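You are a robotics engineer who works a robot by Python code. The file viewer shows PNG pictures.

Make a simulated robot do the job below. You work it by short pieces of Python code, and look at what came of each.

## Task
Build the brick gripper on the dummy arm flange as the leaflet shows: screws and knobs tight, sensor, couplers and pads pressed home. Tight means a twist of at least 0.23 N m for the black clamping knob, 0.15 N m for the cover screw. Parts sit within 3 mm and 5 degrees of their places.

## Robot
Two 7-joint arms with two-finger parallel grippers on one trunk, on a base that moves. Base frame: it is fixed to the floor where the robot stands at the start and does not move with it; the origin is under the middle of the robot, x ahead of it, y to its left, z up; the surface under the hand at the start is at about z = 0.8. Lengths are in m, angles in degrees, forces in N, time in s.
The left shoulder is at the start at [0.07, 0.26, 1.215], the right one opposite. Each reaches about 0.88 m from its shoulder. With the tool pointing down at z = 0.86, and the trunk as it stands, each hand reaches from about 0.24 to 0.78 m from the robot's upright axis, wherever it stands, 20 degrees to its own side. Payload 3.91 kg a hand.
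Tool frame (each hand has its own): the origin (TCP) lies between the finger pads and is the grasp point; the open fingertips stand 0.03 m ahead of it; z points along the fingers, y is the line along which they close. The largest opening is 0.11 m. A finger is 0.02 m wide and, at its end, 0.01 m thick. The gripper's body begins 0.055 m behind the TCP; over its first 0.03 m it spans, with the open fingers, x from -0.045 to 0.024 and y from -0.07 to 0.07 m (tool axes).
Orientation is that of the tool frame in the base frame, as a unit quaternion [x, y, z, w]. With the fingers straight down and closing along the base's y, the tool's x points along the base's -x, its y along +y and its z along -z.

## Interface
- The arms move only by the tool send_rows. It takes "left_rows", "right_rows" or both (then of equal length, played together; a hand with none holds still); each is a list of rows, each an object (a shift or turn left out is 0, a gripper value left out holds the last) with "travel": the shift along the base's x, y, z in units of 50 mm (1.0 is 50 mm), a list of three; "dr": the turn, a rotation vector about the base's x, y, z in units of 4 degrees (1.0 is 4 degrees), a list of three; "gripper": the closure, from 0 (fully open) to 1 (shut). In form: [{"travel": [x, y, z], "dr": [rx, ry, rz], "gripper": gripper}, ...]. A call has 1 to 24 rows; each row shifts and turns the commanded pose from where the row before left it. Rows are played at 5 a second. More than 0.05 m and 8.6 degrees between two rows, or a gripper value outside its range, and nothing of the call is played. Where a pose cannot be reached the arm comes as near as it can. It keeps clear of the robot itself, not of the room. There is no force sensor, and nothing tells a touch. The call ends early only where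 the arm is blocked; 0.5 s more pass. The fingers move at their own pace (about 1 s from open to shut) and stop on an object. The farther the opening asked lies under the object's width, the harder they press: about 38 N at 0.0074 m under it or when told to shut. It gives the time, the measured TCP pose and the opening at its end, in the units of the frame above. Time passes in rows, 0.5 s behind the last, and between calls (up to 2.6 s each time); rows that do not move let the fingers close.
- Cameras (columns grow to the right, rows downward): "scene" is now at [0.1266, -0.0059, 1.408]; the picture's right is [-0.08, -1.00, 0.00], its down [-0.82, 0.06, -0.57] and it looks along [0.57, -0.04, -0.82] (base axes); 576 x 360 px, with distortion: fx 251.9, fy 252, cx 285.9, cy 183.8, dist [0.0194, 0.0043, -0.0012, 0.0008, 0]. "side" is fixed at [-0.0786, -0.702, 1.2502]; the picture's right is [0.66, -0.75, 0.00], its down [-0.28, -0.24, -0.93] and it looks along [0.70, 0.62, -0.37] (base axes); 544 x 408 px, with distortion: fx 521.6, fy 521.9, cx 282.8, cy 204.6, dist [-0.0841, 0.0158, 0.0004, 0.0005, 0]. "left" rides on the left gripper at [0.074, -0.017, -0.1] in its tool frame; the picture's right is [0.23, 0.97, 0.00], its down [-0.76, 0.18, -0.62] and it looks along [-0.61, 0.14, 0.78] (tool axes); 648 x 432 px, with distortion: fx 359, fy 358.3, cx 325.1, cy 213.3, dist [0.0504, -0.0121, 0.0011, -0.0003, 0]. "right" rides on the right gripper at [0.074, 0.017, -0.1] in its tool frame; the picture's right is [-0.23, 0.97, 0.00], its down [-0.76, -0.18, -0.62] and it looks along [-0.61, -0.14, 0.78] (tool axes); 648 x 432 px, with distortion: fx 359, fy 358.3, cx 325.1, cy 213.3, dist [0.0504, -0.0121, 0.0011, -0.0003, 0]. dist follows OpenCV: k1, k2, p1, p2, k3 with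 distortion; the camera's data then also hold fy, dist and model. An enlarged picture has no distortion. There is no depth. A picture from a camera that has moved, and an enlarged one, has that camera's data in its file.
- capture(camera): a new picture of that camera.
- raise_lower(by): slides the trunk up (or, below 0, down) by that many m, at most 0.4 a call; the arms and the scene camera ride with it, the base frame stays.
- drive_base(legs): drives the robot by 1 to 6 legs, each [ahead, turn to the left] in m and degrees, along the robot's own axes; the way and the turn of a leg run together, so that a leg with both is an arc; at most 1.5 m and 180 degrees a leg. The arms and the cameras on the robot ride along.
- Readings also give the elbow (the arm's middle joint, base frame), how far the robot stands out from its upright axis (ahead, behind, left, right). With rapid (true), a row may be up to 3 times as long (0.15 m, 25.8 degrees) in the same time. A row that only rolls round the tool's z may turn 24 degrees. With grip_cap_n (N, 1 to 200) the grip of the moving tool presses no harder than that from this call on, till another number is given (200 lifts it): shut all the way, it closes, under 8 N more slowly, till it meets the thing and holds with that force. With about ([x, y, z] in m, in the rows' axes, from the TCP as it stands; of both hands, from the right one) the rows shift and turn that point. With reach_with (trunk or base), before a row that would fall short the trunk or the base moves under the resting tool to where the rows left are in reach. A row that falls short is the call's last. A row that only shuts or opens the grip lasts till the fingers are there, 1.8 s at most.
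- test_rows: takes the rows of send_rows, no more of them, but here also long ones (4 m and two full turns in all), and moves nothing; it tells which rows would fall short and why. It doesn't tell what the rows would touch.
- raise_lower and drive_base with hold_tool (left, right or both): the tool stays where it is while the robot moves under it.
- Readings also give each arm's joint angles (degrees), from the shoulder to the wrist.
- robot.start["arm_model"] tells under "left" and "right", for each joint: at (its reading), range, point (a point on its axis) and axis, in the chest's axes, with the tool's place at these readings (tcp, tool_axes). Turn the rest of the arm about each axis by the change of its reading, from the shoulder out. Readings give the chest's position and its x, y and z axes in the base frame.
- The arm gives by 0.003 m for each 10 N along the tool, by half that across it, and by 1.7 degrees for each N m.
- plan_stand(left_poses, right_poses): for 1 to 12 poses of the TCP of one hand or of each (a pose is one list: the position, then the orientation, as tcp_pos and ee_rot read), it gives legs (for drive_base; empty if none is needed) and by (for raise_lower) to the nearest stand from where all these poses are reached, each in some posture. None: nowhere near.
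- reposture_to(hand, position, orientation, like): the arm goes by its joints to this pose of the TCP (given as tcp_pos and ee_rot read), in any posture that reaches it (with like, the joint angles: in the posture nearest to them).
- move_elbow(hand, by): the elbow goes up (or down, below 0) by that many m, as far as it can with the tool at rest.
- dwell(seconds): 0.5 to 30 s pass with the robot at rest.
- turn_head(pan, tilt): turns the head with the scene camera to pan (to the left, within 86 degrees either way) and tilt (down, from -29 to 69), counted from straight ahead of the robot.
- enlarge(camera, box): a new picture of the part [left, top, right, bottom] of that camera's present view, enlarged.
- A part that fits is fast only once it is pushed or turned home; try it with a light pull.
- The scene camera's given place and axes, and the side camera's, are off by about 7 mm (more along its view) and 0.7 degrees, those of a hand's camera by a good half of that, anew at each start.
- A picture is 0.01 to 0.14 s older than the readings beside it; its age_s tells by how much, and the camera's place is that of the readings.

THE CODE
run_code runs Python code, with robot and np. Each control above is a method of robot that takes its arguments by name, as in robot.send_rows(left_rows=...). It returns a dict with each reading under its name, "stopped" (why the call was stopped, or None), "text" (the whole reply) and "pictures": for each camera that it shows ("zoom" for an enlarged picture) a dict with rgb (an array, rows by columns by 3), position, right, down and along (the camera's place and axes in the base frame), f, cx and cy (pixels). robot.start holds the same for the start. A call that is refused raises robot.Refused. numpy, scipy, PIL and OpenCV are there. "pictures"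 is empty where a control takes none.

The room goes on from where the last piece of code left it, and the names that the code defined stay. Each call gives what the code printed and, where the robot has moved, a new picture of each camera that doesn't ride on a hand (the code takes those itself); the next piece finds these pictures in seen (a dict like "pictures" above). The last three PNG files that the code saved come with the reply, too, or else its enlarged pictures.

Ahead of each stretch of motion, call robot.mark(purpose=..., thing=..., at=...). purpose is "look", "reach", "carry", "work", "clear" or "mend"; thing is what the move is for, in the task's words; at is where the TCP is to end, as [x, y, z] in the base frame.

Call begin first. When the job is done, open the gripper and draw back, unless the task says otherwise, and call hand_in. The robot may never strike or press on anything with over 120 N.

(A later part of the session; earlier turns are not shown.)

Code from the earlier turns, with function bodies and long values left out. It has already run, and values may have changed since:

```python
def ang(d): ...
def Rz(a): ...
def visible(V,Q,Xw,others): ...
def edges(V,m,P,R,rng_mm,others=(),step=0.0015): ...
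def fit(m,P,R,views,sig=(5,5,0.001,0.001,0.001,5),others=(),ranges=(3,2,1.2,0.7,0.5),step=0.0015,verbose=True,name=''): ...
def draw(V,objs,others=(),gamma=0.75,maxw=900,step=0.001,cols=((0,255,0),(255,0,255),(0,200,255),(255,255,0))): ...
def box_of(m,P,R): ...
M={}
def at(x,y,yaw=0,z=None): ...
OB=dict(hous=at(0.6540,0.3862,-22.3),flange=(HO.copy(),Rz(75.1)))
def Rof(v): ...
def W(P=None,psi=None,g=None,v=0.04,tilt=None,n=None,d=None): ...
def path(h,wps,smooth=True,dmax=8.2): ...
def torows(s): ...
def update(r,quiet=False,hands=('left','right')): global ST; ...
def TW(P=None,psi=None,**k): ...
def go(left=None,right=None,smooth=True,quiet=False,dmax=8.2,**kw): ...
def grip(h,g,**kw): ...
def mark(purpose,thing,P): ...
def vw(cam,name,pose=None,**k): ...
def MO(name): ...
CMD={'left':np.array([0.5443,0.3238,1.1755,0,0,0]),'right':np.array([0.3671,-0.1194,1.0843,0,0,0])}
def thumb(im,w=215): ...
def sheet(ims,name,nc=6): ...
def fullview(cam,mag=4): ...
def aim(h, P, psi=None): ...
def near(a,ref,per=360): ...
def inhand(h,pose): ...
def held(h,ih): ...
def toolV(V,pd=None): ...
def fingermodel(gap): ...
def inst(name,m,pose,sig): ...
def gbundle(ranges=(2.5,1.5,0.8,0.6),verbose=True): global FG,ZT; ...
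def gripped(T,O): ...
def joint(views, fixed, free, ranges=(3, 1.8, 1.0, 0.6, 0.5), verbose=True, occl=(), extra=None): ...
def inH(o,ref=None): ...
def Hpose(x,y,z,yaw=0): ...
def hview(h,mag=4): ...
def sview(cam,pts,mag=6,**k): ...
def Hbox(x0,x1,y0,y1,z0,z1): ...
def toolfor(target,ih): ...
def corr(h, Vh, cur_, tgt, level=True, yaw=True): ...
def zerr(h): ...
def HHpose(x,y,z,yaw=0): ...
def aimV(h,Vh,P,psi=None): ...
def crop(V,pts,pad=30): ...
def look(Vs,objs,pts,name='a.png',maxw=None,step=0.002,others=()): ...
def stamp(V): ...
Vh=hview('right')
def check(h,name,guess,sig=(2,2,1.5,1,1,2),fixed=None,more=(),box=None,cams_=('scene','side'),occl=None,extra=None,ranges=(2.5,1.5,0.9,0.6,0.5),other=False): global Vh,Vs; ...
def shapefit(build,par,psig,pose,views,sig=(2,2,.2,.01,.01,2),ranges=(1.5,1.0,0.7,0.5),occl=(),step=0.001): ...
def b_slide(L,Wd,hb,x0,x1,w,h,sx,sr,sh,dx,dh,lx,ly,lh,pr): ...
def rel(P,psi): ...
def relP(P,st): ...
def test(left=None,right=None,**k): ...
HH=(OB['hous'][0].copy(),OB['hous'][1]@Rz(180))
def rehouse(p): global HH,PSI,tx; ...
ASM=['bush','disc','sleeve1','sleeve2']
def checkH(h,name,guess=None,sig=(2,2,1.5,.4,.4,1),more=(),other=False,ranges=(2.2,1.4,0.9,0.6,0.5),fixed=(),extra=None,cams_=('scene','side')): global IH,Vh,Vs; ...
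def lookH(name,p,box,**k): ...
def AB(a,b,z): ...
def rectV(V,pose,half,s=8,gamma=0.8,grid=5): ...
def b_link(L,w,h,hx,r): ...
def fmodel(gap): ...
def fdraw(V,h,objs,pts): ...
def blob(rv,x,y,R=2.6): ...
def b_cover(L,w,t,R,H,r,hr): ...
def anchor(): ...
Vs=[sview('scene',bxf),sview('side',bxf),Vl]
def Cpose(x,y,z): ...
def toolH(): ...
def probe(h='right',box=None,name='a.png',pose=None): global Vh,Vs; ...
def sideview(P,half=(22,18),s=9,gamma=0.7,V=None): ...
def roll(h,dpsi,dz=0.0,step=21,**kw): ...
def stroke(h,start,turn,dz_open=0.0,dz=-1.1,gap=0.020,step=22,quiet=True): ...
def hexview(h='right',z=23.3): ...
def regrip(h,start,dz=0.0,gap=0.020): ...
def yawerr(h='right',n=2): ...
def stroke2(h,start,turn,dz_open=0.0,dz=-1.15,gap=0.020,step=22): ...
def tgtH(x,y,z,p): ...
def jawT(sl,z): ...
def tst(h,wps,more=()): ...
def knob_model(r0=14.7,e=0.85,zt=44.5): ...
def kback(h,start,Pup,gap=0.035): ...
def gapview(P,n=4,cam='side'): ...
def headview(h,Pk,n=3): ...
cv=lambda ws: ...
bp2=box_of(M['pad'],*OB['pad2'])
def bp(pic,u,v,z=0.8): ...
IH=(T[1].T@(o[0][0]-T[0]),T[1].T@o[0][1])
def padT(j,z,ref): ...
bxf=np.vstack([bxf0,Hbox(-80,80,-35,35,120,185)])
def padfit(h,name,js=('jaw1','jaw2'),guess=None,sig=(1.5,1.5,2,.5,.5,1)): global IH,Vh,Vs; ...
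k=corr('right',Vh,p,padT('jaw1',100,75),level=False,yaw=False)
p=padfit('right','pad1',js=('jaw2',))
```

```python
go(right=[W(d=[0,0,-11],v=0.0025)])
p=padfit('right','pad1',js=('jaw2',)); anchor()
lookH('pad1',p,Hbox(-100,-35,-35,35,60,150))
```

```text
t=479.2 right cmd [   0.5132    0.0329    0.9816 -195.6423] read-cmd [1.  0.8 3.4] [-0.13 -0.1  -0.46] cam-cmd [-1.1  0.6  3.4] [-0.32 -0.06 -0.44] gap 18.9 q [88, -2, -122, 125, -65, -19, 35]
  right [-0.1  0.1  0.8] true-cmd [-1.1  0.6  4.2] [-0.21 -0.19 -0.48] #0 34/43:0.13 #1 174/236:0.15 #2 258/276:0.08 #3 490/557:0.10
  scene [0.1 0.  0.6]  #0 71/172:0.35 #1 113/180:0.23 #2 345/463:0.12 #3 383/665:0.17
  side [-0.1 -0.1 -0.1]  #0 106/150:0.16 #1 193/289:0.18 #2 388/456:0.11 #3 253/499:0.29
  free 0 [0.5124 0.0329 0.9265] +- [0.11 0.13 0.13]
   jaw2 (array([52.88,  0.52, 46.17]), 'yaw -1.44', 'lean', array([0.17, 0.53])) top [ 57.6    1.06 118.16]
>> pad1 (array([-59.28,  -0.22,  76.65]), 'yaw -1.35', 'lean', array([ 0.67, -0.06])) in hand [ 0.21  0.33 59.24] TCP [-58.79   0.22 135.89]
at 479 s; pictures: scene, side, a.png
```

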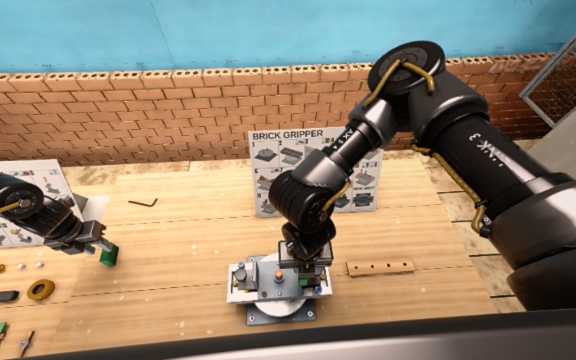

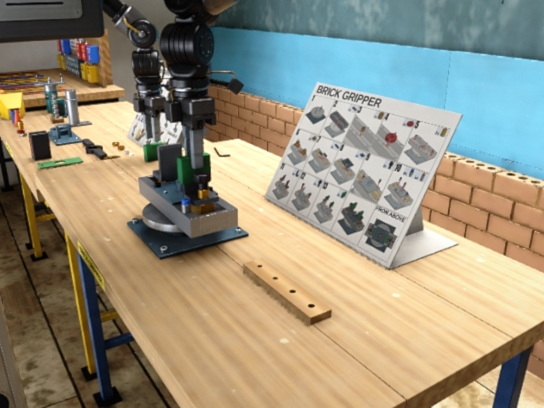

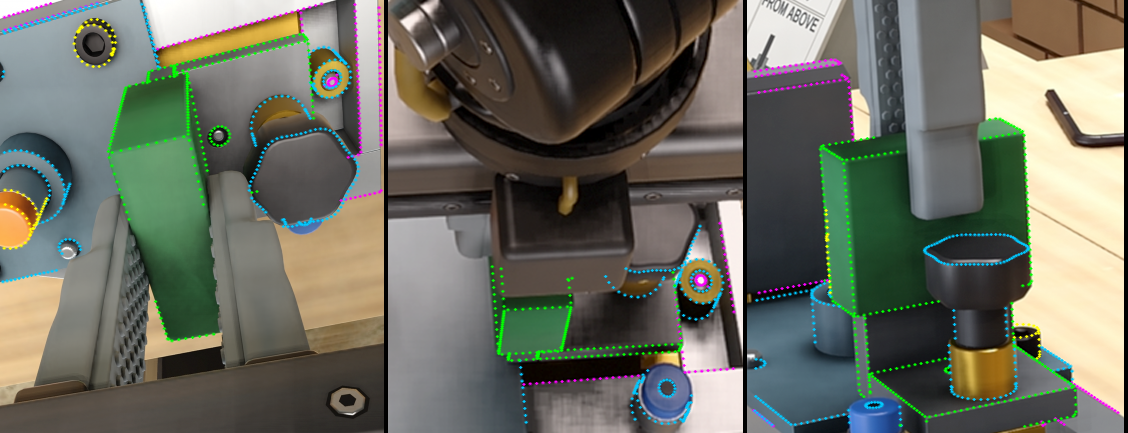

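```python
go(right=[W(d=[0,0,-2.7],n=2)],smooth=False)
p=padfit('right','pad1',js=('jaw2',)); anchor()
lookH('pad1',p,Hbox(-100,-35,-35,35,60,150))
```

```text
t=480.0 right cmd [   0.5132    0.0329    0.9789 -195.6423] read-cmd [1.  0.9 6.1] [-0.24 -0.08 -0.34] cam-cmd [-1.1  0.7  6. ] [-0.36 -0.08 -0.42] gap 18.9 q [88, -2, -122, 125, -65, -19, 35]
  right [0.2 0.1 0.8] true-cmd [-0.9  0.8  6.8] [-0.27 -0.17 -0.43] #0 39/43:0.14 #1 181/236:0.14 #2 255/276:0.08 #3 490/557:0.10
  scene [0.1 0.  0.8]  #0 84/172:0.33 #1 101/179:0.27 #2 339/451:0.12 #3 381/664:0.18
  side [-0.1 -0.1 -0. ]  #0 106/151:0.17 #1 184/288:0.22 #2 388/456:0.10 #3 247/499:0.29
  free 0 [0.5126 0.0329 0.9265] +- [0.12 0.13 0.14]
   jaw2 (array([52.91,  0.5 , 46.19]), 'yaw -1.44', 'lean', array([0.18, 0.51])) top [ 57.64   1.02 118.17]
>> pad1 (array([-59.25,  -0.24,  76.65]), 'yaw -1.26', 'lean', array([ 0.85, -0.02])) in hand [ 0.21  0.4  59.28] TCP [-58.62   0.19 135.93]
at 480 s; pictures: scene, side, a.png
```

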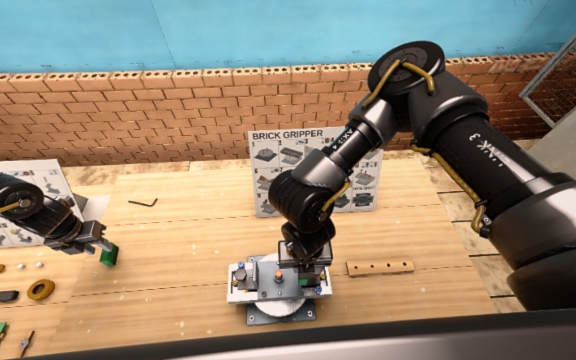

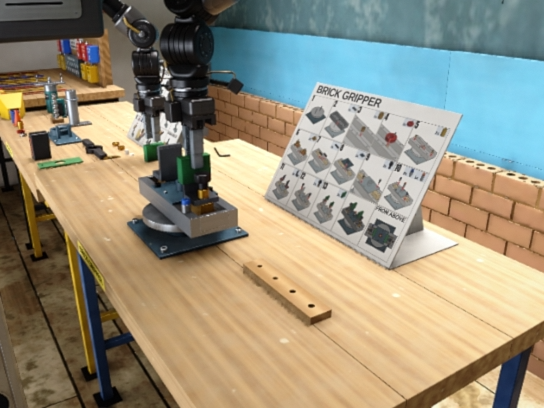

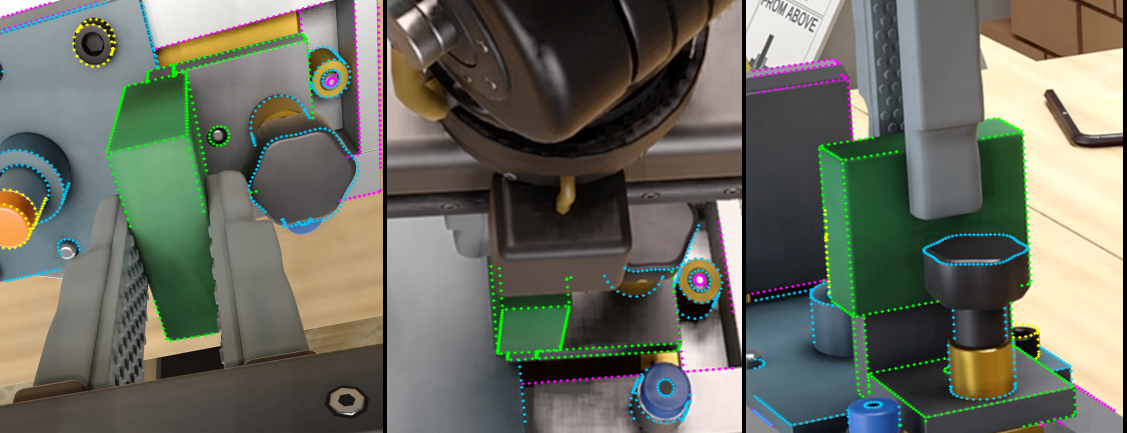

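```python
go(right=[W(d=[0,0,9.8],v=0.004)])
p=padfit('right','pad1',js=('jaw1','jaw2')); anchor()
lookH('pad1',p,Hbox(-100,-35,-35,35,40,150))
```

```text
t=481.2 right cmd [   0.5132    0.0329    0.9887 -195.6423] read-cmd [ 1.   0.8 -3.6] [-0.13 -0.1  -0.34] cam-cmd [-1.1  0.5 -3.6] [-0.24 -0.04 -0.41] gap 18.9 q [88, -2, -122, 126, -65, -19, 36]
  right [0.1 0.1 0.9] true-cmd [-1.   0.6 -2.7] [-0.18 -0.16 -0.42] #0 36/44:0.15 #1 174/235:0.15 #2 257/276:0.08 #3 164/199:0.14 #4 493/557:0.10
  scene [0.2 0.1 0.4]  #0 83/173:0.32 #1 112/180:0.20 #2 340/462:0.18 #3 98/164:0.26 #4 375/665:0.16
  side [-0.1 -0.1 -0. ]  #0 105/150:0.15 #1 195/289:0.18 #2 390/457:0.09 #3 247/341:0.14 #4 248/499:0.30
  free 0 [0.5124 0.0329 0.9266] +- [0.11 0.13 0.13]
   jaw1 (array([-54.63,  -0.51,  46.23]), 'yaw 178.96', 'lean', array([-0.06,  0.52])) top [-59.21   0.22 118.22]
   jaw2 (array([52.93,  0.52, 46.2 ]), 'yaw -1.43', 'lean', array([0.21, 0.52])) top [ 57.7    1.07 118.18]
>> pad1 (array([-59.2 ,  -0.18,  76.74]), 'yaw -1.36', 'lean', array([ 0.7 , -0.09])) in hand [ 0.16  0.33 59.37] TCP [-58.72   0.17 136.1 ]
at 481 s; pictures: scene, side, a.png
```

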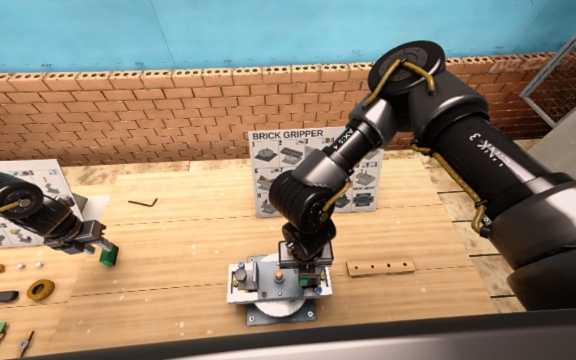

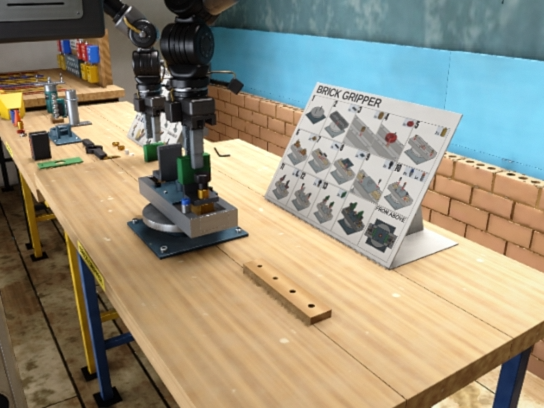

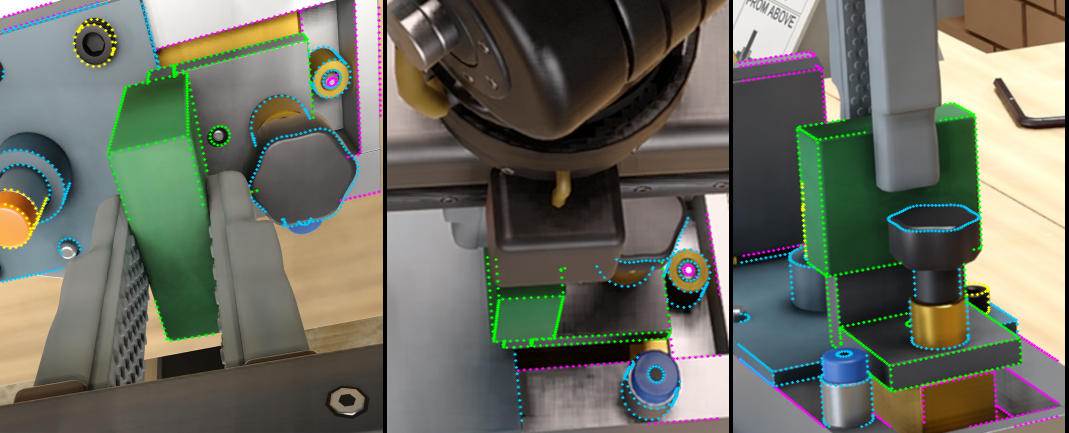

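```python
OB['pad1']=p; ASM.append('pad1')
o2=check('left','pad',OB['pad2'],sig=(4,4,.2,.01,.01,3),fixed=[MO('hous'),MO('flange'),MO('jaw1'),MO('jaw2')],box=np.vstack([bp2,bxf]),occl=[MO(n) for n in ASM if n[:3]!='jaw'])
look(Vs,[(M['pad'],o2[0])],bp2+0,name='a.png',step=0.003); print(o2[0][0],ang(o2[0][1][:,0])); VhL=Vh
Pr=AB(0.53,-0.07,1.03)
wr=[dict(d=[0,0,34],v=0.02),dict(P=AB(0.515,0.07,1.035),psi=-192,g=0.11),dict(P=Pr,psi=-185)]
tst('right',wr)
PcL,psL=aimV('left',VhL,o2[0][0]+[0,0,0.0612],psi=ang(o2[0][1][:,0])-270); print(PcL,psL)
```

```text
left [-1.3 -0.1 -1.3] true-cmd [ 0.1  1.  -3.1] [-0.16 -0.38  0.11] #4 288/378:0.07
  scene [ 0.3  0.3 -0.1]  #0 312/463:0.24 #1 69/173:0.38 #2 95/164:0.26 #3 388/664:0.15 #4 226/311:0.14
  side [-0.2  0.  -0.2]  #0 391/456:0.08 #1 101/150:0.13 #2 249/342:0.12 #3 241/499:0.30 #4 191/311:0.21
  free 0 [0.784  0.554  0.8001] +- [0.29 0.36 0.16]
  in housing: (array([ 514.43, -127.57,  -49.75]), 'yaw 7.06', 'lean', array([-0., -0.]))
  in hand: [-0.37  0.44 90.76]
[0.784  0.554  0.8001] 82.05747928848312
every row is in reach
[0.7838 0.5531 0.8644] -188.0523778299446
at 481 s; pictures: scene, side, a.png
```

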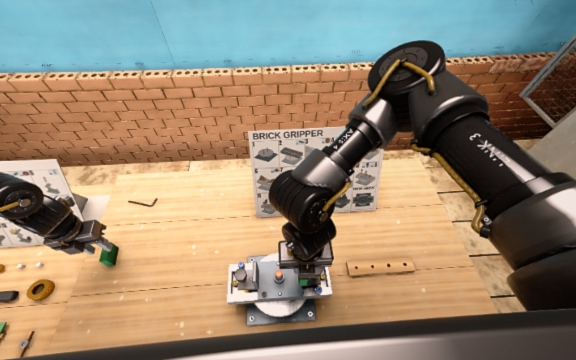

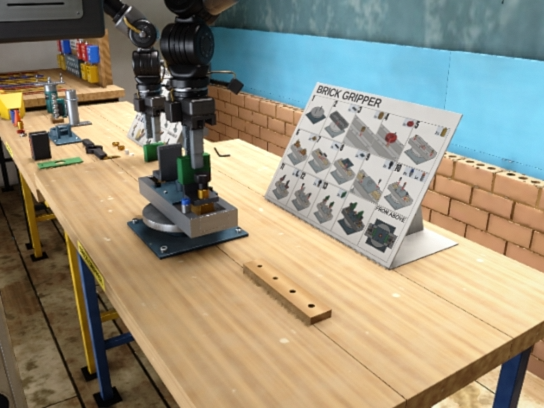

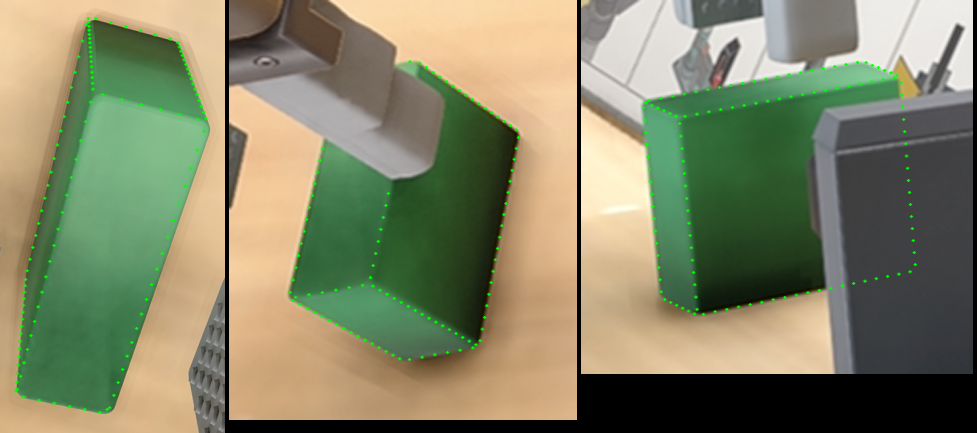

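```python
OB['pad2']=o2[0]
mark('clear','pad',Pr)
go(right=[W(d=[0,0,-1.3],n=1),W(g=0.030,n=1)],smooth=False,quiet=True)
go(right=[W(**w) for w in wr])
PcL[2]=0.8630
mark('reach','pad',PcL)
go(left=[W(P=PcL,psi=psL,v=0.012,g=0.032)])
grip('left',0.0)
o=check('left','pad',OB['pad2'],sig=(2,2,.3,.4,.4,2),fixed=[MO('hous'),MO('flange'),MO('jaw1'),MO('jaw2')],box=np.vstack([bp2,bxf]),occl=[MO(n) for n in ASM if n[:3]!='jaw'])
look(Vs,[(M['pad'],o[0])],bp2+0,step=0.002)
T=toolV(Vh); IH=(T[1].T@(o[0][0]-T[0]),T[1].T@o[0][1]); print(IH)
tg=padT('jaw2',127.8,75); print(inH(tg,HH)); tf=toolfor(tg,IH); print(tf)
Pt=tf[0]+[0.0008,-0.0003,0.0012]; psT=near(tf[1],-195)
wl=[dict(d=[0,0,45],v=0.03),dict(P=[0.72,0.45,0.98],psi=-191),dict(P=[0.60,0.27,1.045],psi=-195),dict(P=Pt+[0,0,0.004],psi=psT,v=0.03),dict(P=Pt,v=0.01)]
tst('left',wl,[dict(d=[0,0,-62])])
```

```text
t=484.8 right cmd [   0.4942   -0.2039    1.03   -185.    ] read-cmd [ 0.1  1.1 -1.6] [ 0.23  0.1  -0.27] cam-cmd [-1.7  1.3 -2. ] [ 0.35  0.23 -0.41] gap 110.0 q [96, 45, -124, 136, -65, -18, -13]
t=486.3 left cmd [   0.7838    0.5531    0.863  -188.0524] read-cmd [-0.2 -0.8 -2.2] [-0.25 -0.33  0.49] cam-cmd [ 0.8 -0.9 -2.3] [-0.19 -0.28  0.49] gap 31.4 q [73, 57, -122, 81, -43, -3, -57]
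t=487.1 left cmd [   0.7838    0.5531    0.863  -188.0524] read-cmd [-0.1 -0.8 -2.4] [-0.25 -0.33  0.49] cam-cmd [ 1.  -0.9 -2.5] [-0.18 -0.26  0.49] gap 19.2 q [73, 57, -122, 81, -43, -3, -57]
  left [-1.2  0.8 -1. ] true-cmd [-0.2 -0.1 -3.5] [-0.22 -0.3   0.48] #4 150/250:0.18
  scene [0.2 0.1 0.5]  #0 385/511:0.15 #1 76/228:0.42 #2 90/193:0.34 #3 377/665:0.21 #4 142/254:0.20
  side [-0.2  0.1 -0.1]  #0 395/456:0.08 #1 102/150:0.11 #2 272/342:0.13 #3 234/499:0.31 #4 167/243:0.10
  free 0 [0.7835 0.5525 0.8003] +- [0.3  0.37 0.2 ]
  in housing: (array([ 512.85, -127.47,  -49.58]), 'yaw 7.88', 'lean', array([0.22, 0.05]))
  in hand: [-0.41  0.25 59.13]
(array([-0.0004,  0.0003,  0.0591]), array([[-0.0078, -1.    ,  0.0055],
       [-1.    ,  0.0078, -0.0008],
       [ 0.0008, -0.0055, -1.    ]]))
(array([ 57.7 ,   1.07, 127.8 ]), 'yaw -1.43', 'lean', array([0., 0.]))
(array([0.5416, 0.1464, 1.0368]), np.float64(163.112910255304))
every row is in reach
at 487 s; pictures: scene, side, a.png
```

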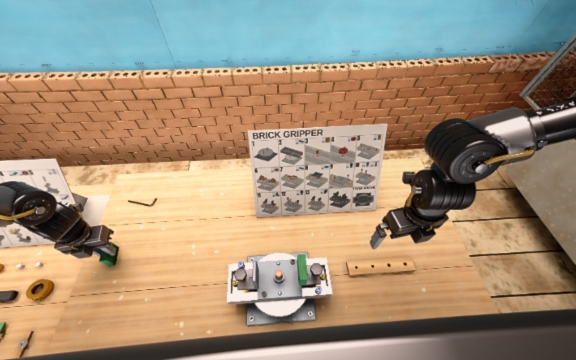

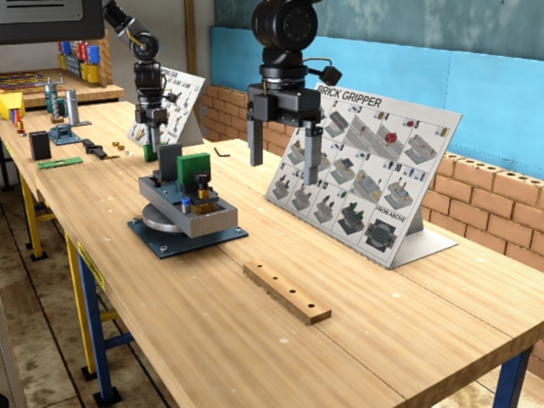

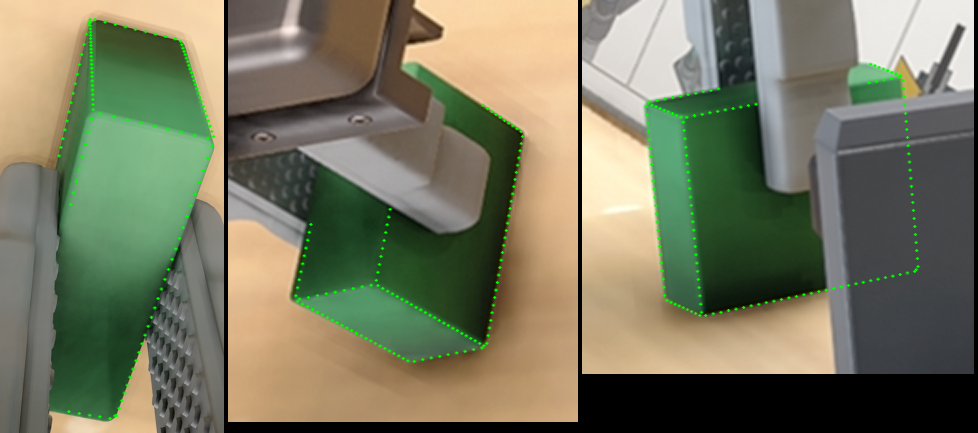

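```python
mark('carry','pad',Pt)
go(left=[W(**w) for w in wl])
p=padfit('left','pad2',sig=(2,2,2,.6,.6,1)); p=padfit('left','pad2'); anchor()
lookH('pad2',p,Hbox(35,110,-35,35,60,185))
```

```text
t=491.3 left cmd [   0.5424    0.1461    1.038  -196.8871] read-cmd [-0.1 -1.4 -3. ] [ 0.21 -0.15  0.34] cam-cmd [ 1.1  0.4 -2. ] [ 0.1  -0.13  0.34] gap 19.2 q [91, -2, -113, 130, -71, -14, 37]
  left [-2.8 -1.4 -1.4] true-cmd [-1.7 -1.  -3.4] [ 0.03 -0.17  0.29] #0 42/53:0.08 #1 144/235:0.14 #2 223/237:0.04 #3 175/202:0.13 #4 229/368:0.12
  scene [ 0.2 -0.6  0.4]  #0 57/167:0.56 #1 96/198:0.25 #2 352/483:0.19 #3 75/194:0.52 #4 114/306:0.34
  side [-0.2 -0.2 -0. ]  #0 107/150:0.14 #1 256/324:0.17 #2 423/456:0.09 #3 266/343:0.13 #4 321/498:0.16
  free 0 [0.5409 0.1457 0.9767] +- [0.13 0.12 0.13]
   jaw1 (array([-53.99,  -0.59,  46.24]), 'yaw 179.04', 'lean', array([-0.14,  0.51])) top [-58.67   0.13 118.22]
   jaw2 (array([53.4 ,  0.87, 46.32]), 'yaw -1.37', 'lean', array([-0.12,  0.22])) top [ 57.75   1.03 118.33]
>> pad2 (array([ 57.93,   1.45, 126.68]), 'yaw -0.99', 'lean', array([-0.63, -0.16])) in hand [-0.2  -0.56 58.  ] TCP [ 57.3    1.43 184.68]
  left [-2.8 -1.4 -1.3] true-cmd [-1.7 -1.  -3.3] [ 0.03 -0.17  0.29] #0 43/53:0.08 #1 137/236:0.14 #2 226/239:0.04 #3 174/207:0.09 #4 220/360:0.16
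  scene [ 0.2 -0.5  0.5]  #0 56/165:0.54 #1 94/198:0.27 #2 349/481:0.20 #3 70/192:0.48 #4 115/305:0.34
  side [-0.2 -0.2 -0. ]  #0 109/151:0.14 #1 252/324:0.16 #2 424/457:0.09 #3 267/343:0.12 #4 315/498:0.16
  free 0 [0.5409 0.1458 0.9767] +- [0.13 0.11 0.13]
   jaw1 (array([-53.94,  -0.57,  46.25]), 'yaw 179.20', 'lean', array([-0.19,  0.54])) top [-58.69   0.17 118.23]
   jaw2 (array([53.42,  0.9 , 46.32]), 'yaw -1.40', 'lean', array([-0.17,  0.12])) top [ 57.7    0.94 118.33]
>> pad2 (array([ 58.06,   1.42, 126.67]), 'yaw -0.98', 'lean', array([-0.75, -0.12])) in hand [-0.17 -0.65 57.99] TCP [ 57.34   1.44 184.67]
at 491 s; pictures: scene, side, a.png
```

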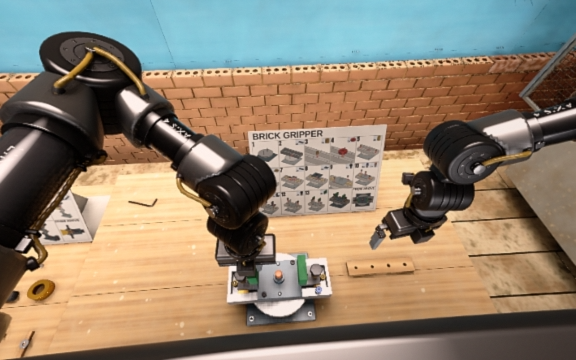

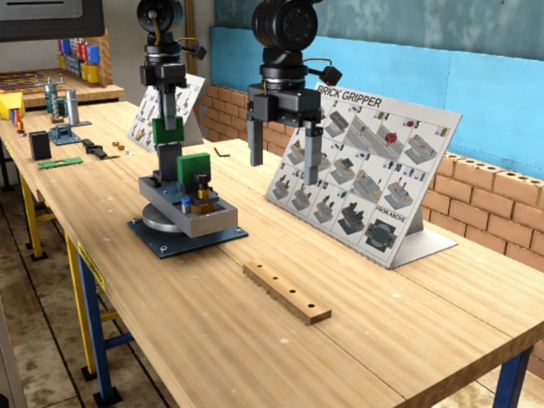

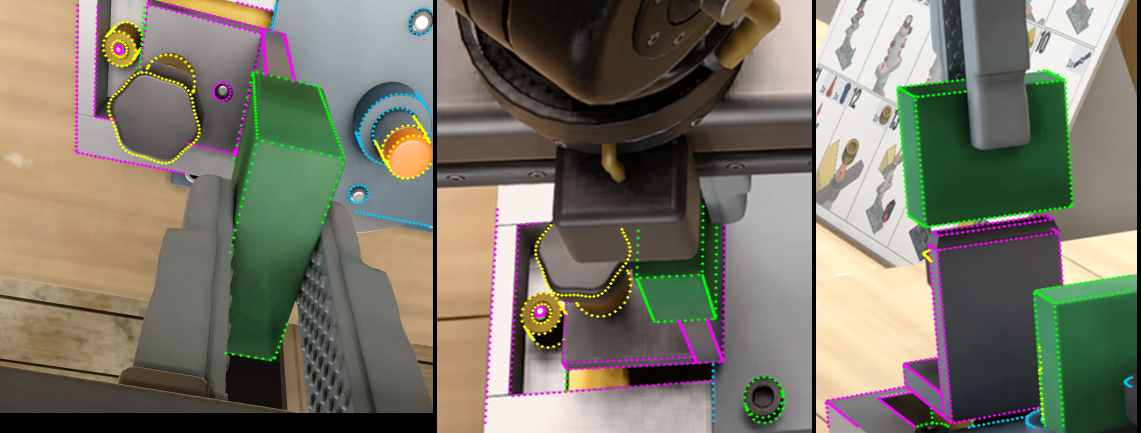

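```python
tg=padT('jaw2',122.0,75); tg=(tg[0]+HH[1]@[-0.0003,0.0002,0],tg[1])
k=corr('left',Vh,p,tg,level=False); print(k,CMD['left'])
mark('carry','pad',k['P']+[0,0,-0.045])
go(left=[W(**k,v=0.003),W(d=[0,0,-9.5],v=0.0025)])
p=padfit('left','pad2',js=('jaw2',)); anchor()
lookH('pad2',p,Hbox(35,110,-35,35,60,170))
```

```text
{'P': array([0.5425, 0.1454, 1.0332]), 'psi': np.float64(-197.299814730369), 'tilt': array([0., 0.])} [   0.5424    0.1461    1.038  -196.8871    0.        0.    ]
t=493.2 left cmd [   0.5425    0.1454    1.0237 -197.2998] read-cmd [ 0.2 -0.6 -2.7] [ 0.44 -0.18  0.28] cam-cmd [ 0.4  0.3 -2.2] [ 0.36 -0.18  0.3 ] gap 19.2 q [89, -2, -114, 128, -71, -15, 36]
  left [-1.4 -0.4 -0.7] true-cmd [-1.  -0.1 -2.9] [ 0.25 -0.13  0.32] #0 44/51:0.12 #1 170/231:0.12 #2 222/239:0.07 #3 209/291:0.19
  scene [-0.4 -0.4  1. ]  #0 50/157:0.43 #1 100/192:0.17 #2 367/478:0.13 #3 113/276:0.38
  side [-0.2 -0.2  0. ]  #0 105/150:0.15 #1 226/325:0.21 #2 430/456:0.13 #3 222/316:0.12
  free 0 [0.5415 0.1456 0.9626] +- [0.13 0.11 0.14]
   jaw2 (array([53.51,  0.74, 46.11]), 'yaw -1.24', 'lean', array([-0.38,  0.16])) top [ 57.53   0.84 118.14]
>> pad2 (array([ 58.18,   0.74, 112.56]), 'yaw -1.79', 'lean', array([-0.39,  0.1 ])) in hand [-0.23 -0.   58.14] TCP [ 57.91   0.58 170.7 ]
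at 493 s; pictures: scene, side, a.png
```

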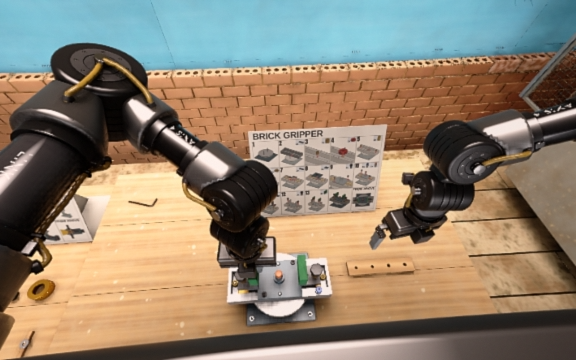

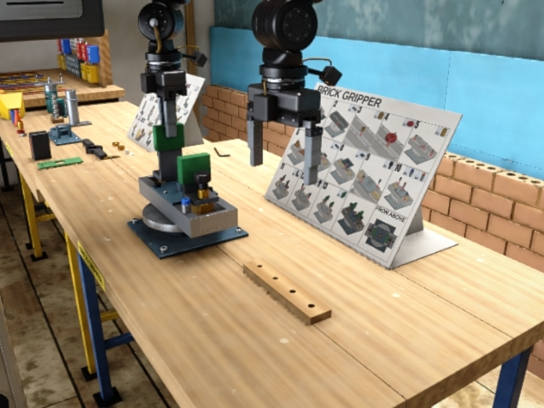

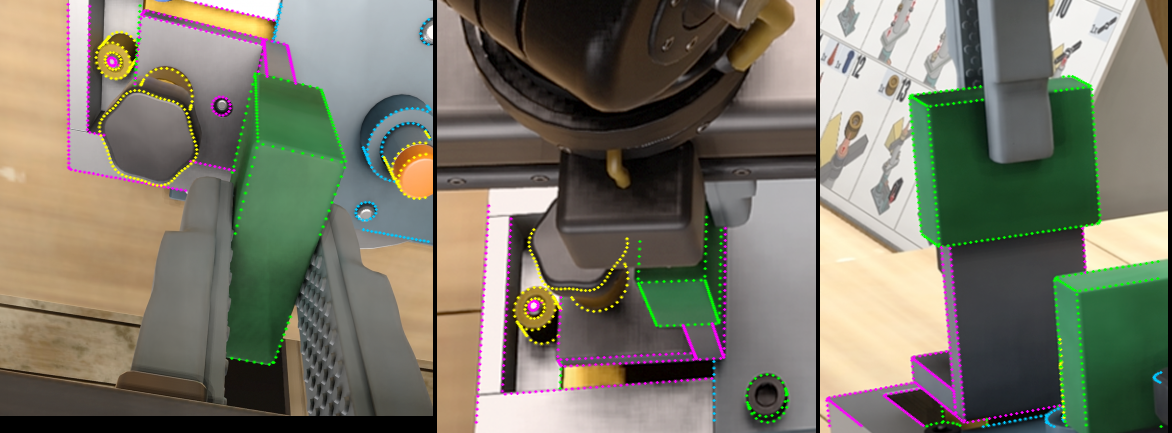

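```python
mark('work','pad',CMD['left'][:3]+[0,0,-0.036])
dxy=HH[1]@[-0.3,0,0]
go(left=[W(d=[dxy[0],dxy[1],-30],v=0.004),W(d=[0,0,-13.2],v=0.0025)])
p=padfit('left','pad2',js=('jaw2',),sig=(1.5,1.5,3,.5,.5,1)); anchor()
lookH('pad2',p,Hbox(35,110,-35,35,50,150))
```

```text
t=496.5 left cmd [   0.5424    0.1451    0.9805 -197.2998] read-cmd [-0.1  0.6  5.3] [ 0.38 -0.52  0.28] cam-cmd [ 0.5 -0.   6.3] [ 0.32 -0.49  0.22] gap 19.1 q [86, -2, -118, 124, -70, -19, 32]
  left [-1.6 -0.2 -1.6] true-cmd [-1.1 -0.3  4.7] [ 0.24 -0.47  0.26] #0 39/44:0.11 #1 166/231:0.14 #2 196/218:0.04 #3 134/195:0.12
  scene [-0.2 -0.4  0.8]  #0 55/154:0.40 #1 106/188:0.20 #2 348/455:0.16 #3 78/167:0.30
  side [-0.2 -0.2  0. ]  #0 106/151:0.17 #1 169/288:0.26 #2 418/457:0.10 #3 180/225:0.13
  free 0 [0.5417 0.1453 0.9269] +- [0.13 0.12 0.15]
   jaw2 (array([53.38,  0.74, 46.01]), 'yaw -1.18', 'lean', array([-0.32,  0.32])) top [ 57.48   1.05 118.03]
>> pad2 (array([57.87,  0.57, 76.93]), 'yaw -1.64', 'lean', array([-0.79,  0.41])) in hand [-0.21 -0.25 58.25] TCP [ 57.25   0.77 135.17]
at 497 s; pictures: scene, side, a.png
```

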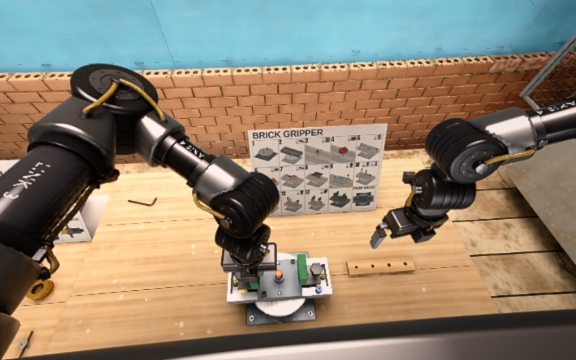

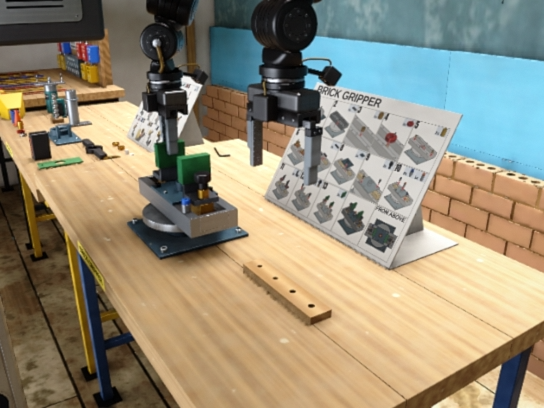

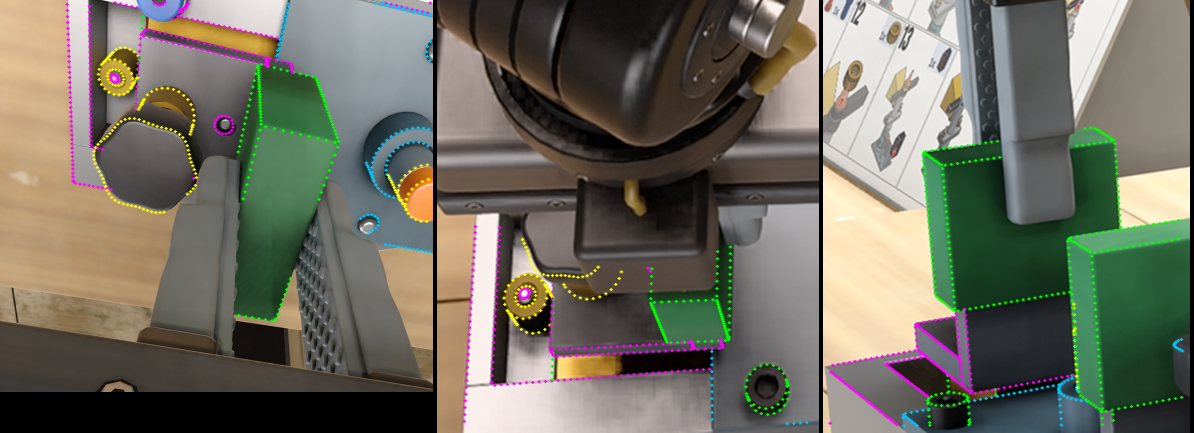

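```python
go(left=[W(d=[0,0,9.0],v=0.004)])
p=padfit('left','pad2',js=('jaw2',),sig=(1.5,1.5,3,.5,.5,1)); anchor()
lookH('pad2',p,Hbox(35,110,-35,35,50,150))
```

```text
t=497.7 left cmd [   0.5424    0.1451    0.9895 -197.2998] read-cmd [-0.   0.4 -3.7] [ 0.29 -0.39  0.28] cam-cmd [ 0.7 -0.4 -2.8] [ 0.27 -0.35  0.36] gap 19.1 q [86, -2, -118, 125, -70, -19, 32]
  left [-1.6  0.1 -1.1] true-cmd [-0.9 -0.3 -3.9] [ 0.18 -0.33  0.28] #0 35/39:0.11 #1 174/229:0.13 #2 192/217:0.06 #3 148/195:0.11
  scene [-0.1 -0.4  0.6]  #0 47/154:0.52 #1 101/188:0.23 #2 332/470:0.18 #3 86/169:0.27
  side [-0.2 -0.2  0. ]  #0 104/150:0.12 #1 149/288:0.29 #2 432/456:0.10 #3 179/227:0.17
  free 0 [0.5417 0.1453 0.9272] +- [0.13 0.12 0.15]
   jaw2 (array([53.13,  0.65, 46.04]), 'yaw -1.18', 'lean', array([-0.34,  0.51])) top [ 57.2    1.19 118.07]
>> pad2 (array([57.58,  0.44, 77.17]), 'yaw -1.67', 'lean', array([-0.85,  0.56])) in hand [-0.24 -0.27 58.45] TCP [ 57.04   0.49 135.62]
at 498 s; pictures: scene, side, a.png
```

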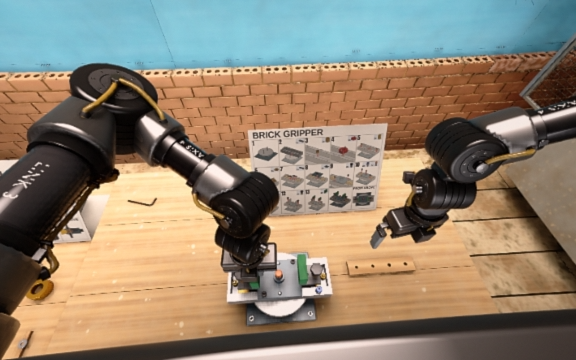

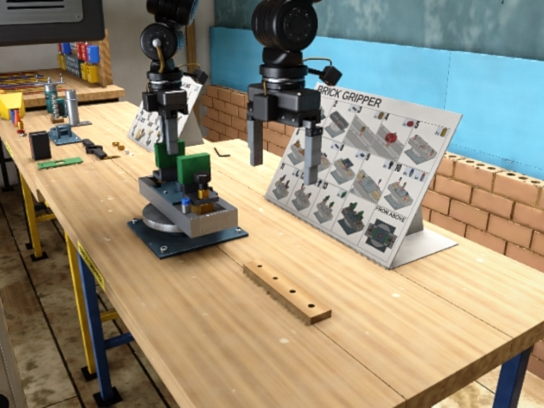

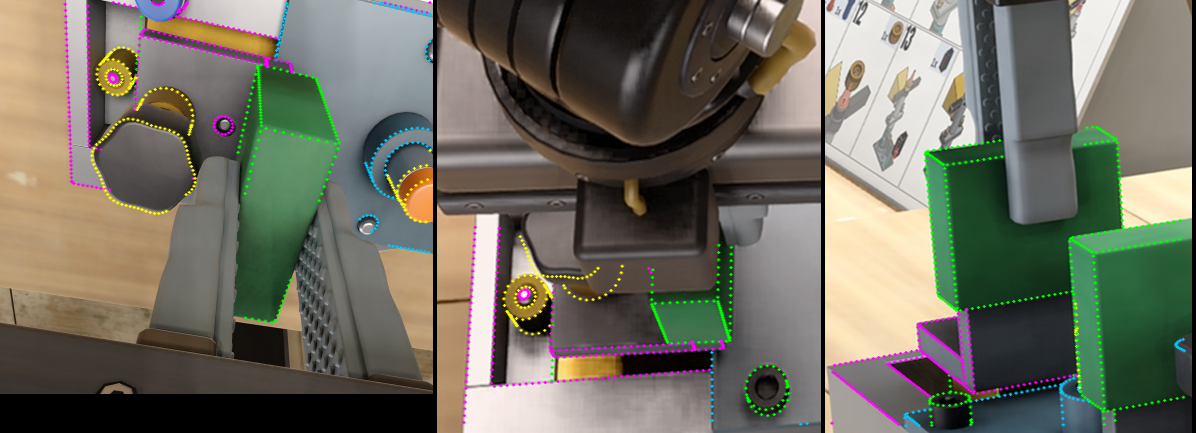

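```python
go(left=[W(d=[0,0,1.0],n=1)],smooth=False)
p=padfit('left','pad2',js=('jaw2',),sig=(1.5,1.5,3,.5,.5,1)); anchor()
lookH('pad2',p,Hbox(35,110,-35,35,50,150))
Pl=AB(0.53,0.50,1.03)
wl=[dict(d=[0,0,36],v=0.02),dict(P=AB(0.515,0.37,1.035),psi=-198,g=0.11),dict(P=Pl,psi=-200)]
tst('left',wl)
```

```text
t=498.3 left cmd [   0.5424    0.1451    0.9905 -197.2998] read-cmd [ 0.5 -0.4 -3.7] [ 0.21 -0.15  0.16] cam-cmd [ 1.3  0.  -1.4] [ 0.14 -0.16  0.25] gap 19.1 q [86, -2, -117, 125, -70, -19, 32]
  left [-1.8 -0.7 -0.6] true-cmd [-0.6 -0.7 -2. ] [ 0.01 -0.12  0.22] #0 37/44:0.14 #1 174/233:0.11 #2 197/221:0.06 #3 152/199:0.13
  scene [-0.2 -0.5  0.5]  #0 40/158:0.47 #1 92/190:0.29 #2 345/471:0.17 #3 99/179:0.26
  side [-0.2 -0.2  0. ]  #0 104/150:0.13 #1 145/290:0.30 #2 435/458:0.10 #3 160/233:0.19
  free 0 [0.5419 0.1448 0.9301] +- [0.13 0.12 0.15]
   jaw2 (array([52.87,  0.55, 46.02]), 'yaw -1.11', 'lean', array([-0.3,  0.6])) top [ 57.     1.22 118.04]
>> pad2 (array([57.25,  0.15, 80.11]), 'yaw -1.80', 'lean', array([-0.7 ,  0.48])) in hand [-0.19 -0.34 58.37] TCP [ 56.86   0.09 138.48]
every row is in reach
at 498 s; pictures: scene, side, a.png
```

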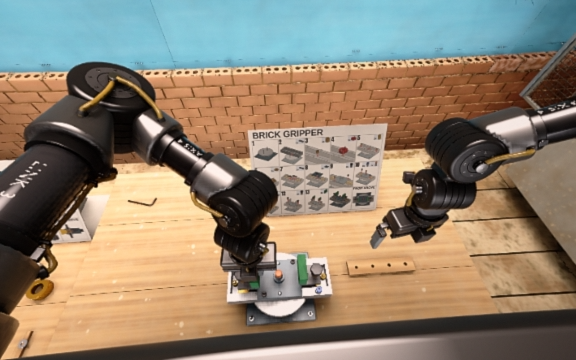

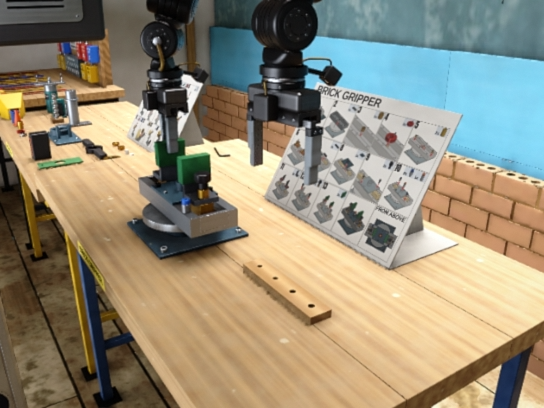

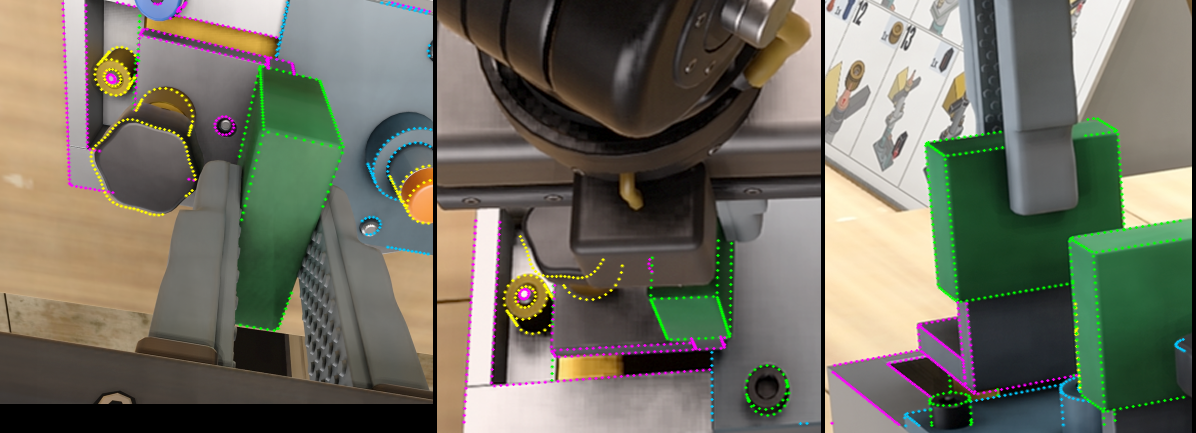

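```python
mark('mend','pad',CMD['left'][:3]+[0,0,0.044])
go(left=[W(d=[0,0,44.5],v=0.008)])
p=padfit('left','pad2',js=('jaw2',),sig=(1.5,1.5,3,.5,.5,1)); p=padfit('left','pad2',js=('jaw2',)); anchor()
lookH('pad2',p,Hbox(35,110,-35,35,60,185))
```

```text
t=500.2 left cmd [   0.5424    0.1451    1.035  -197.2998] read-cmd [ 0.9 -1.4 -2.8] [ 0.21 -0.15  0.16] cam-cmd [ 1.1  0.1 -1.4] [ 0.13 -0.17  0.22] gap 19.1 q [92, -2, -113, 130, -71, -13, 37]
  left [-2.2 -1.4 -1.5] true-cmd [-1.1 -1.2 -2.9] [ 0.   -0.17  0.19] #0 43/54:0.09 #1 158/237:0.15 #2 211/241:0.04 #3 274/363:0.18
  scene [-0.3 -0.5  0.6]  #0 44/159:0.44 #1 96/198:0.27 #2 366/484:0.11 #3 125/308:0.35
  side [-0.2 -0.2 -0. ]  #0 107/150:0.15 #1 231/325:0.22 #2 424/456:0.10 #3 242/452:0.26
  free 0 [0.5414 0.1444 0.9739] +- [0.13 0.12 0.14]
   jaw2 (array([52.74,  0.73, 46.15]), 'yaw -1.31', 'lean', array([-0.44,  0.39])) top [ 56.69   1.13 118.18]
>> pad2 (array([ 56.92,   0.59, 123.96]), 'yaw -1.65', 'lean', array([-0.85,  0.09])) in hand [-0.23 -0.55 58.17] TCP [ 56.33   0.55 182.13]
  left [-2.2 -1.4 -1.4] true-cmd [-1.1 -1.2 -2.8] [ 0.   -0.18  0.19] #0 42/54:0.08 #1 153/237:0.14 #2 220/243:0.04 #3 262/362:0.17
  scene [-0.3 -0.5  0.8]  #0 49/157:0.41 #1 105/198:0.24 #2 370/483:0.11 #3 128/307:0.34
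  side [-0.3 -0.3  0. ]  #0 104/151:0.16 #1 242/325:0.20 #2 421/458:0.10 #3 248/452:0.24
  free 0 [0.5414 0.1444 0.974 ] +- [0.13 0.12 0.14]
   jaw2 (array([52.75,  0.79, 46.17]), 'yaw -1.35', 'lean', array([-0.42,  0.3 ])) top [ 56.71   1.05 118.2 ]
>> pad2 (array([ 56.97,   0.63, 123.93]), 'yaw -1.65', 'lean', array([-0.86, -0.01])) in hand [-0.26 -0.56 58.2 ] TCP [ 56.37   0.56 182.13]
at 500 s; pictures: scene, side, a.png
```

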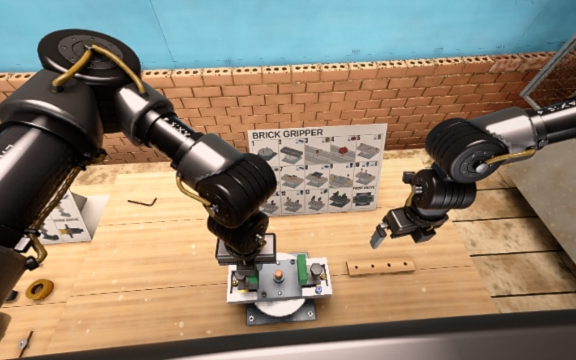

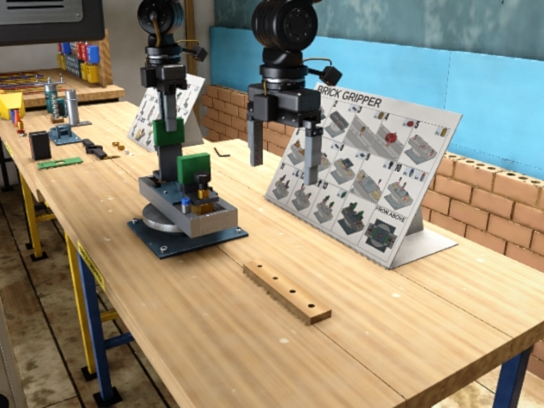

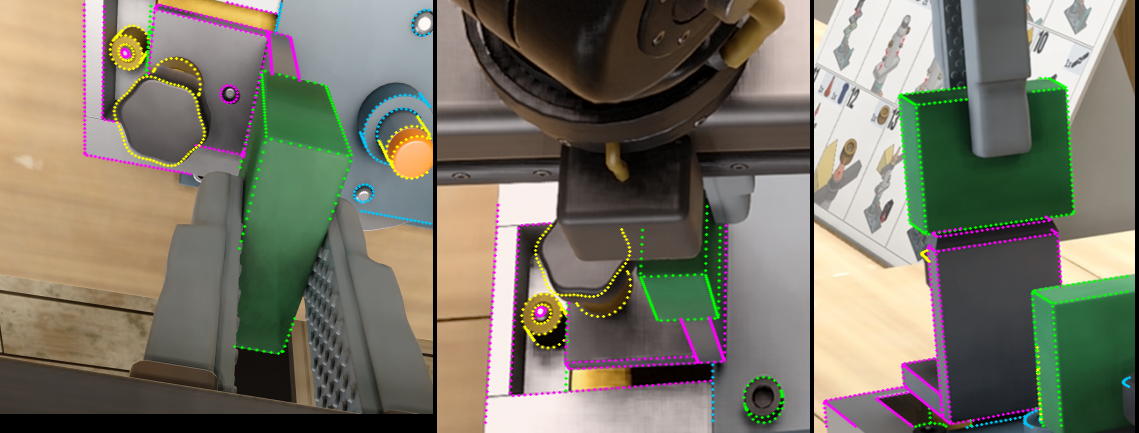

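```python
dxy=HH[1]@[0.2,0.3,0]
mark('mend','pad',CMD['left'][:3]+[0,0,-0.047])
go(left=[W(d=[dxy[0],dxy[1],-11],v=0.0025),W(d=[0,0,-31],v=0.005)])
p=padfit('left','pad2',js=('jaw2',),sig=(1.5,1.5,3,.5,.5,1)); anchor()
lookH('pad2',p,Hbox(35,110,-35,35,50,150))
```

```text
t=503.3 left cmd [   0.5422    0.1454    0.993  -197.2998] read-cmd [ 0.8 -0.3 -2.1] [ 0.32 -0.16  0.05] cam-cmd [ 0.4  0.1 -1.9] [ 0.2 -0.2  0.2] gap 19.1 q [86, -2, -117, 125, -70, -18, 32]
  left [-1.3 -1.1 -0.4] true-cmd [-0.9 -0.9 -2.3] [ 0.09 -0.15  0.15] #0 36/46:0.14 #1 173/235:0.12 #2 191/215:0.04 #3 151/207:0.14
  scene [-0.1 -0.6  0.7]  #0 47/157:0.46 #1 94/187:0.24 #2 353/470:0.15 #3 104/178:0.20
  side [-0.2 -0.2  0. ]  #0 106/150:0.15 #1 168/294:0.24 #2 433/456:0.10 #3 188/237:0.13
  free 0 [0.5414 0.145  0.9325] +- [0.13 0.12 0.15]
   jaw2 (array([52.8 ,  0.67, 46.07]), 'yaw -1.12', 'lean', array([-0.31,  0.43])) top [ 56.92   1.13 118.09]
>> pad2 (array([57.27,  0.76, 82.49]), 'yaw -1.87', 'lean', array([-0.8,  0.3])) in hand [-0.23 -0.41 58.24] TCP [ 56.73   0.68 140.73]
at 503 s; pictures: scene, side, a.png
```

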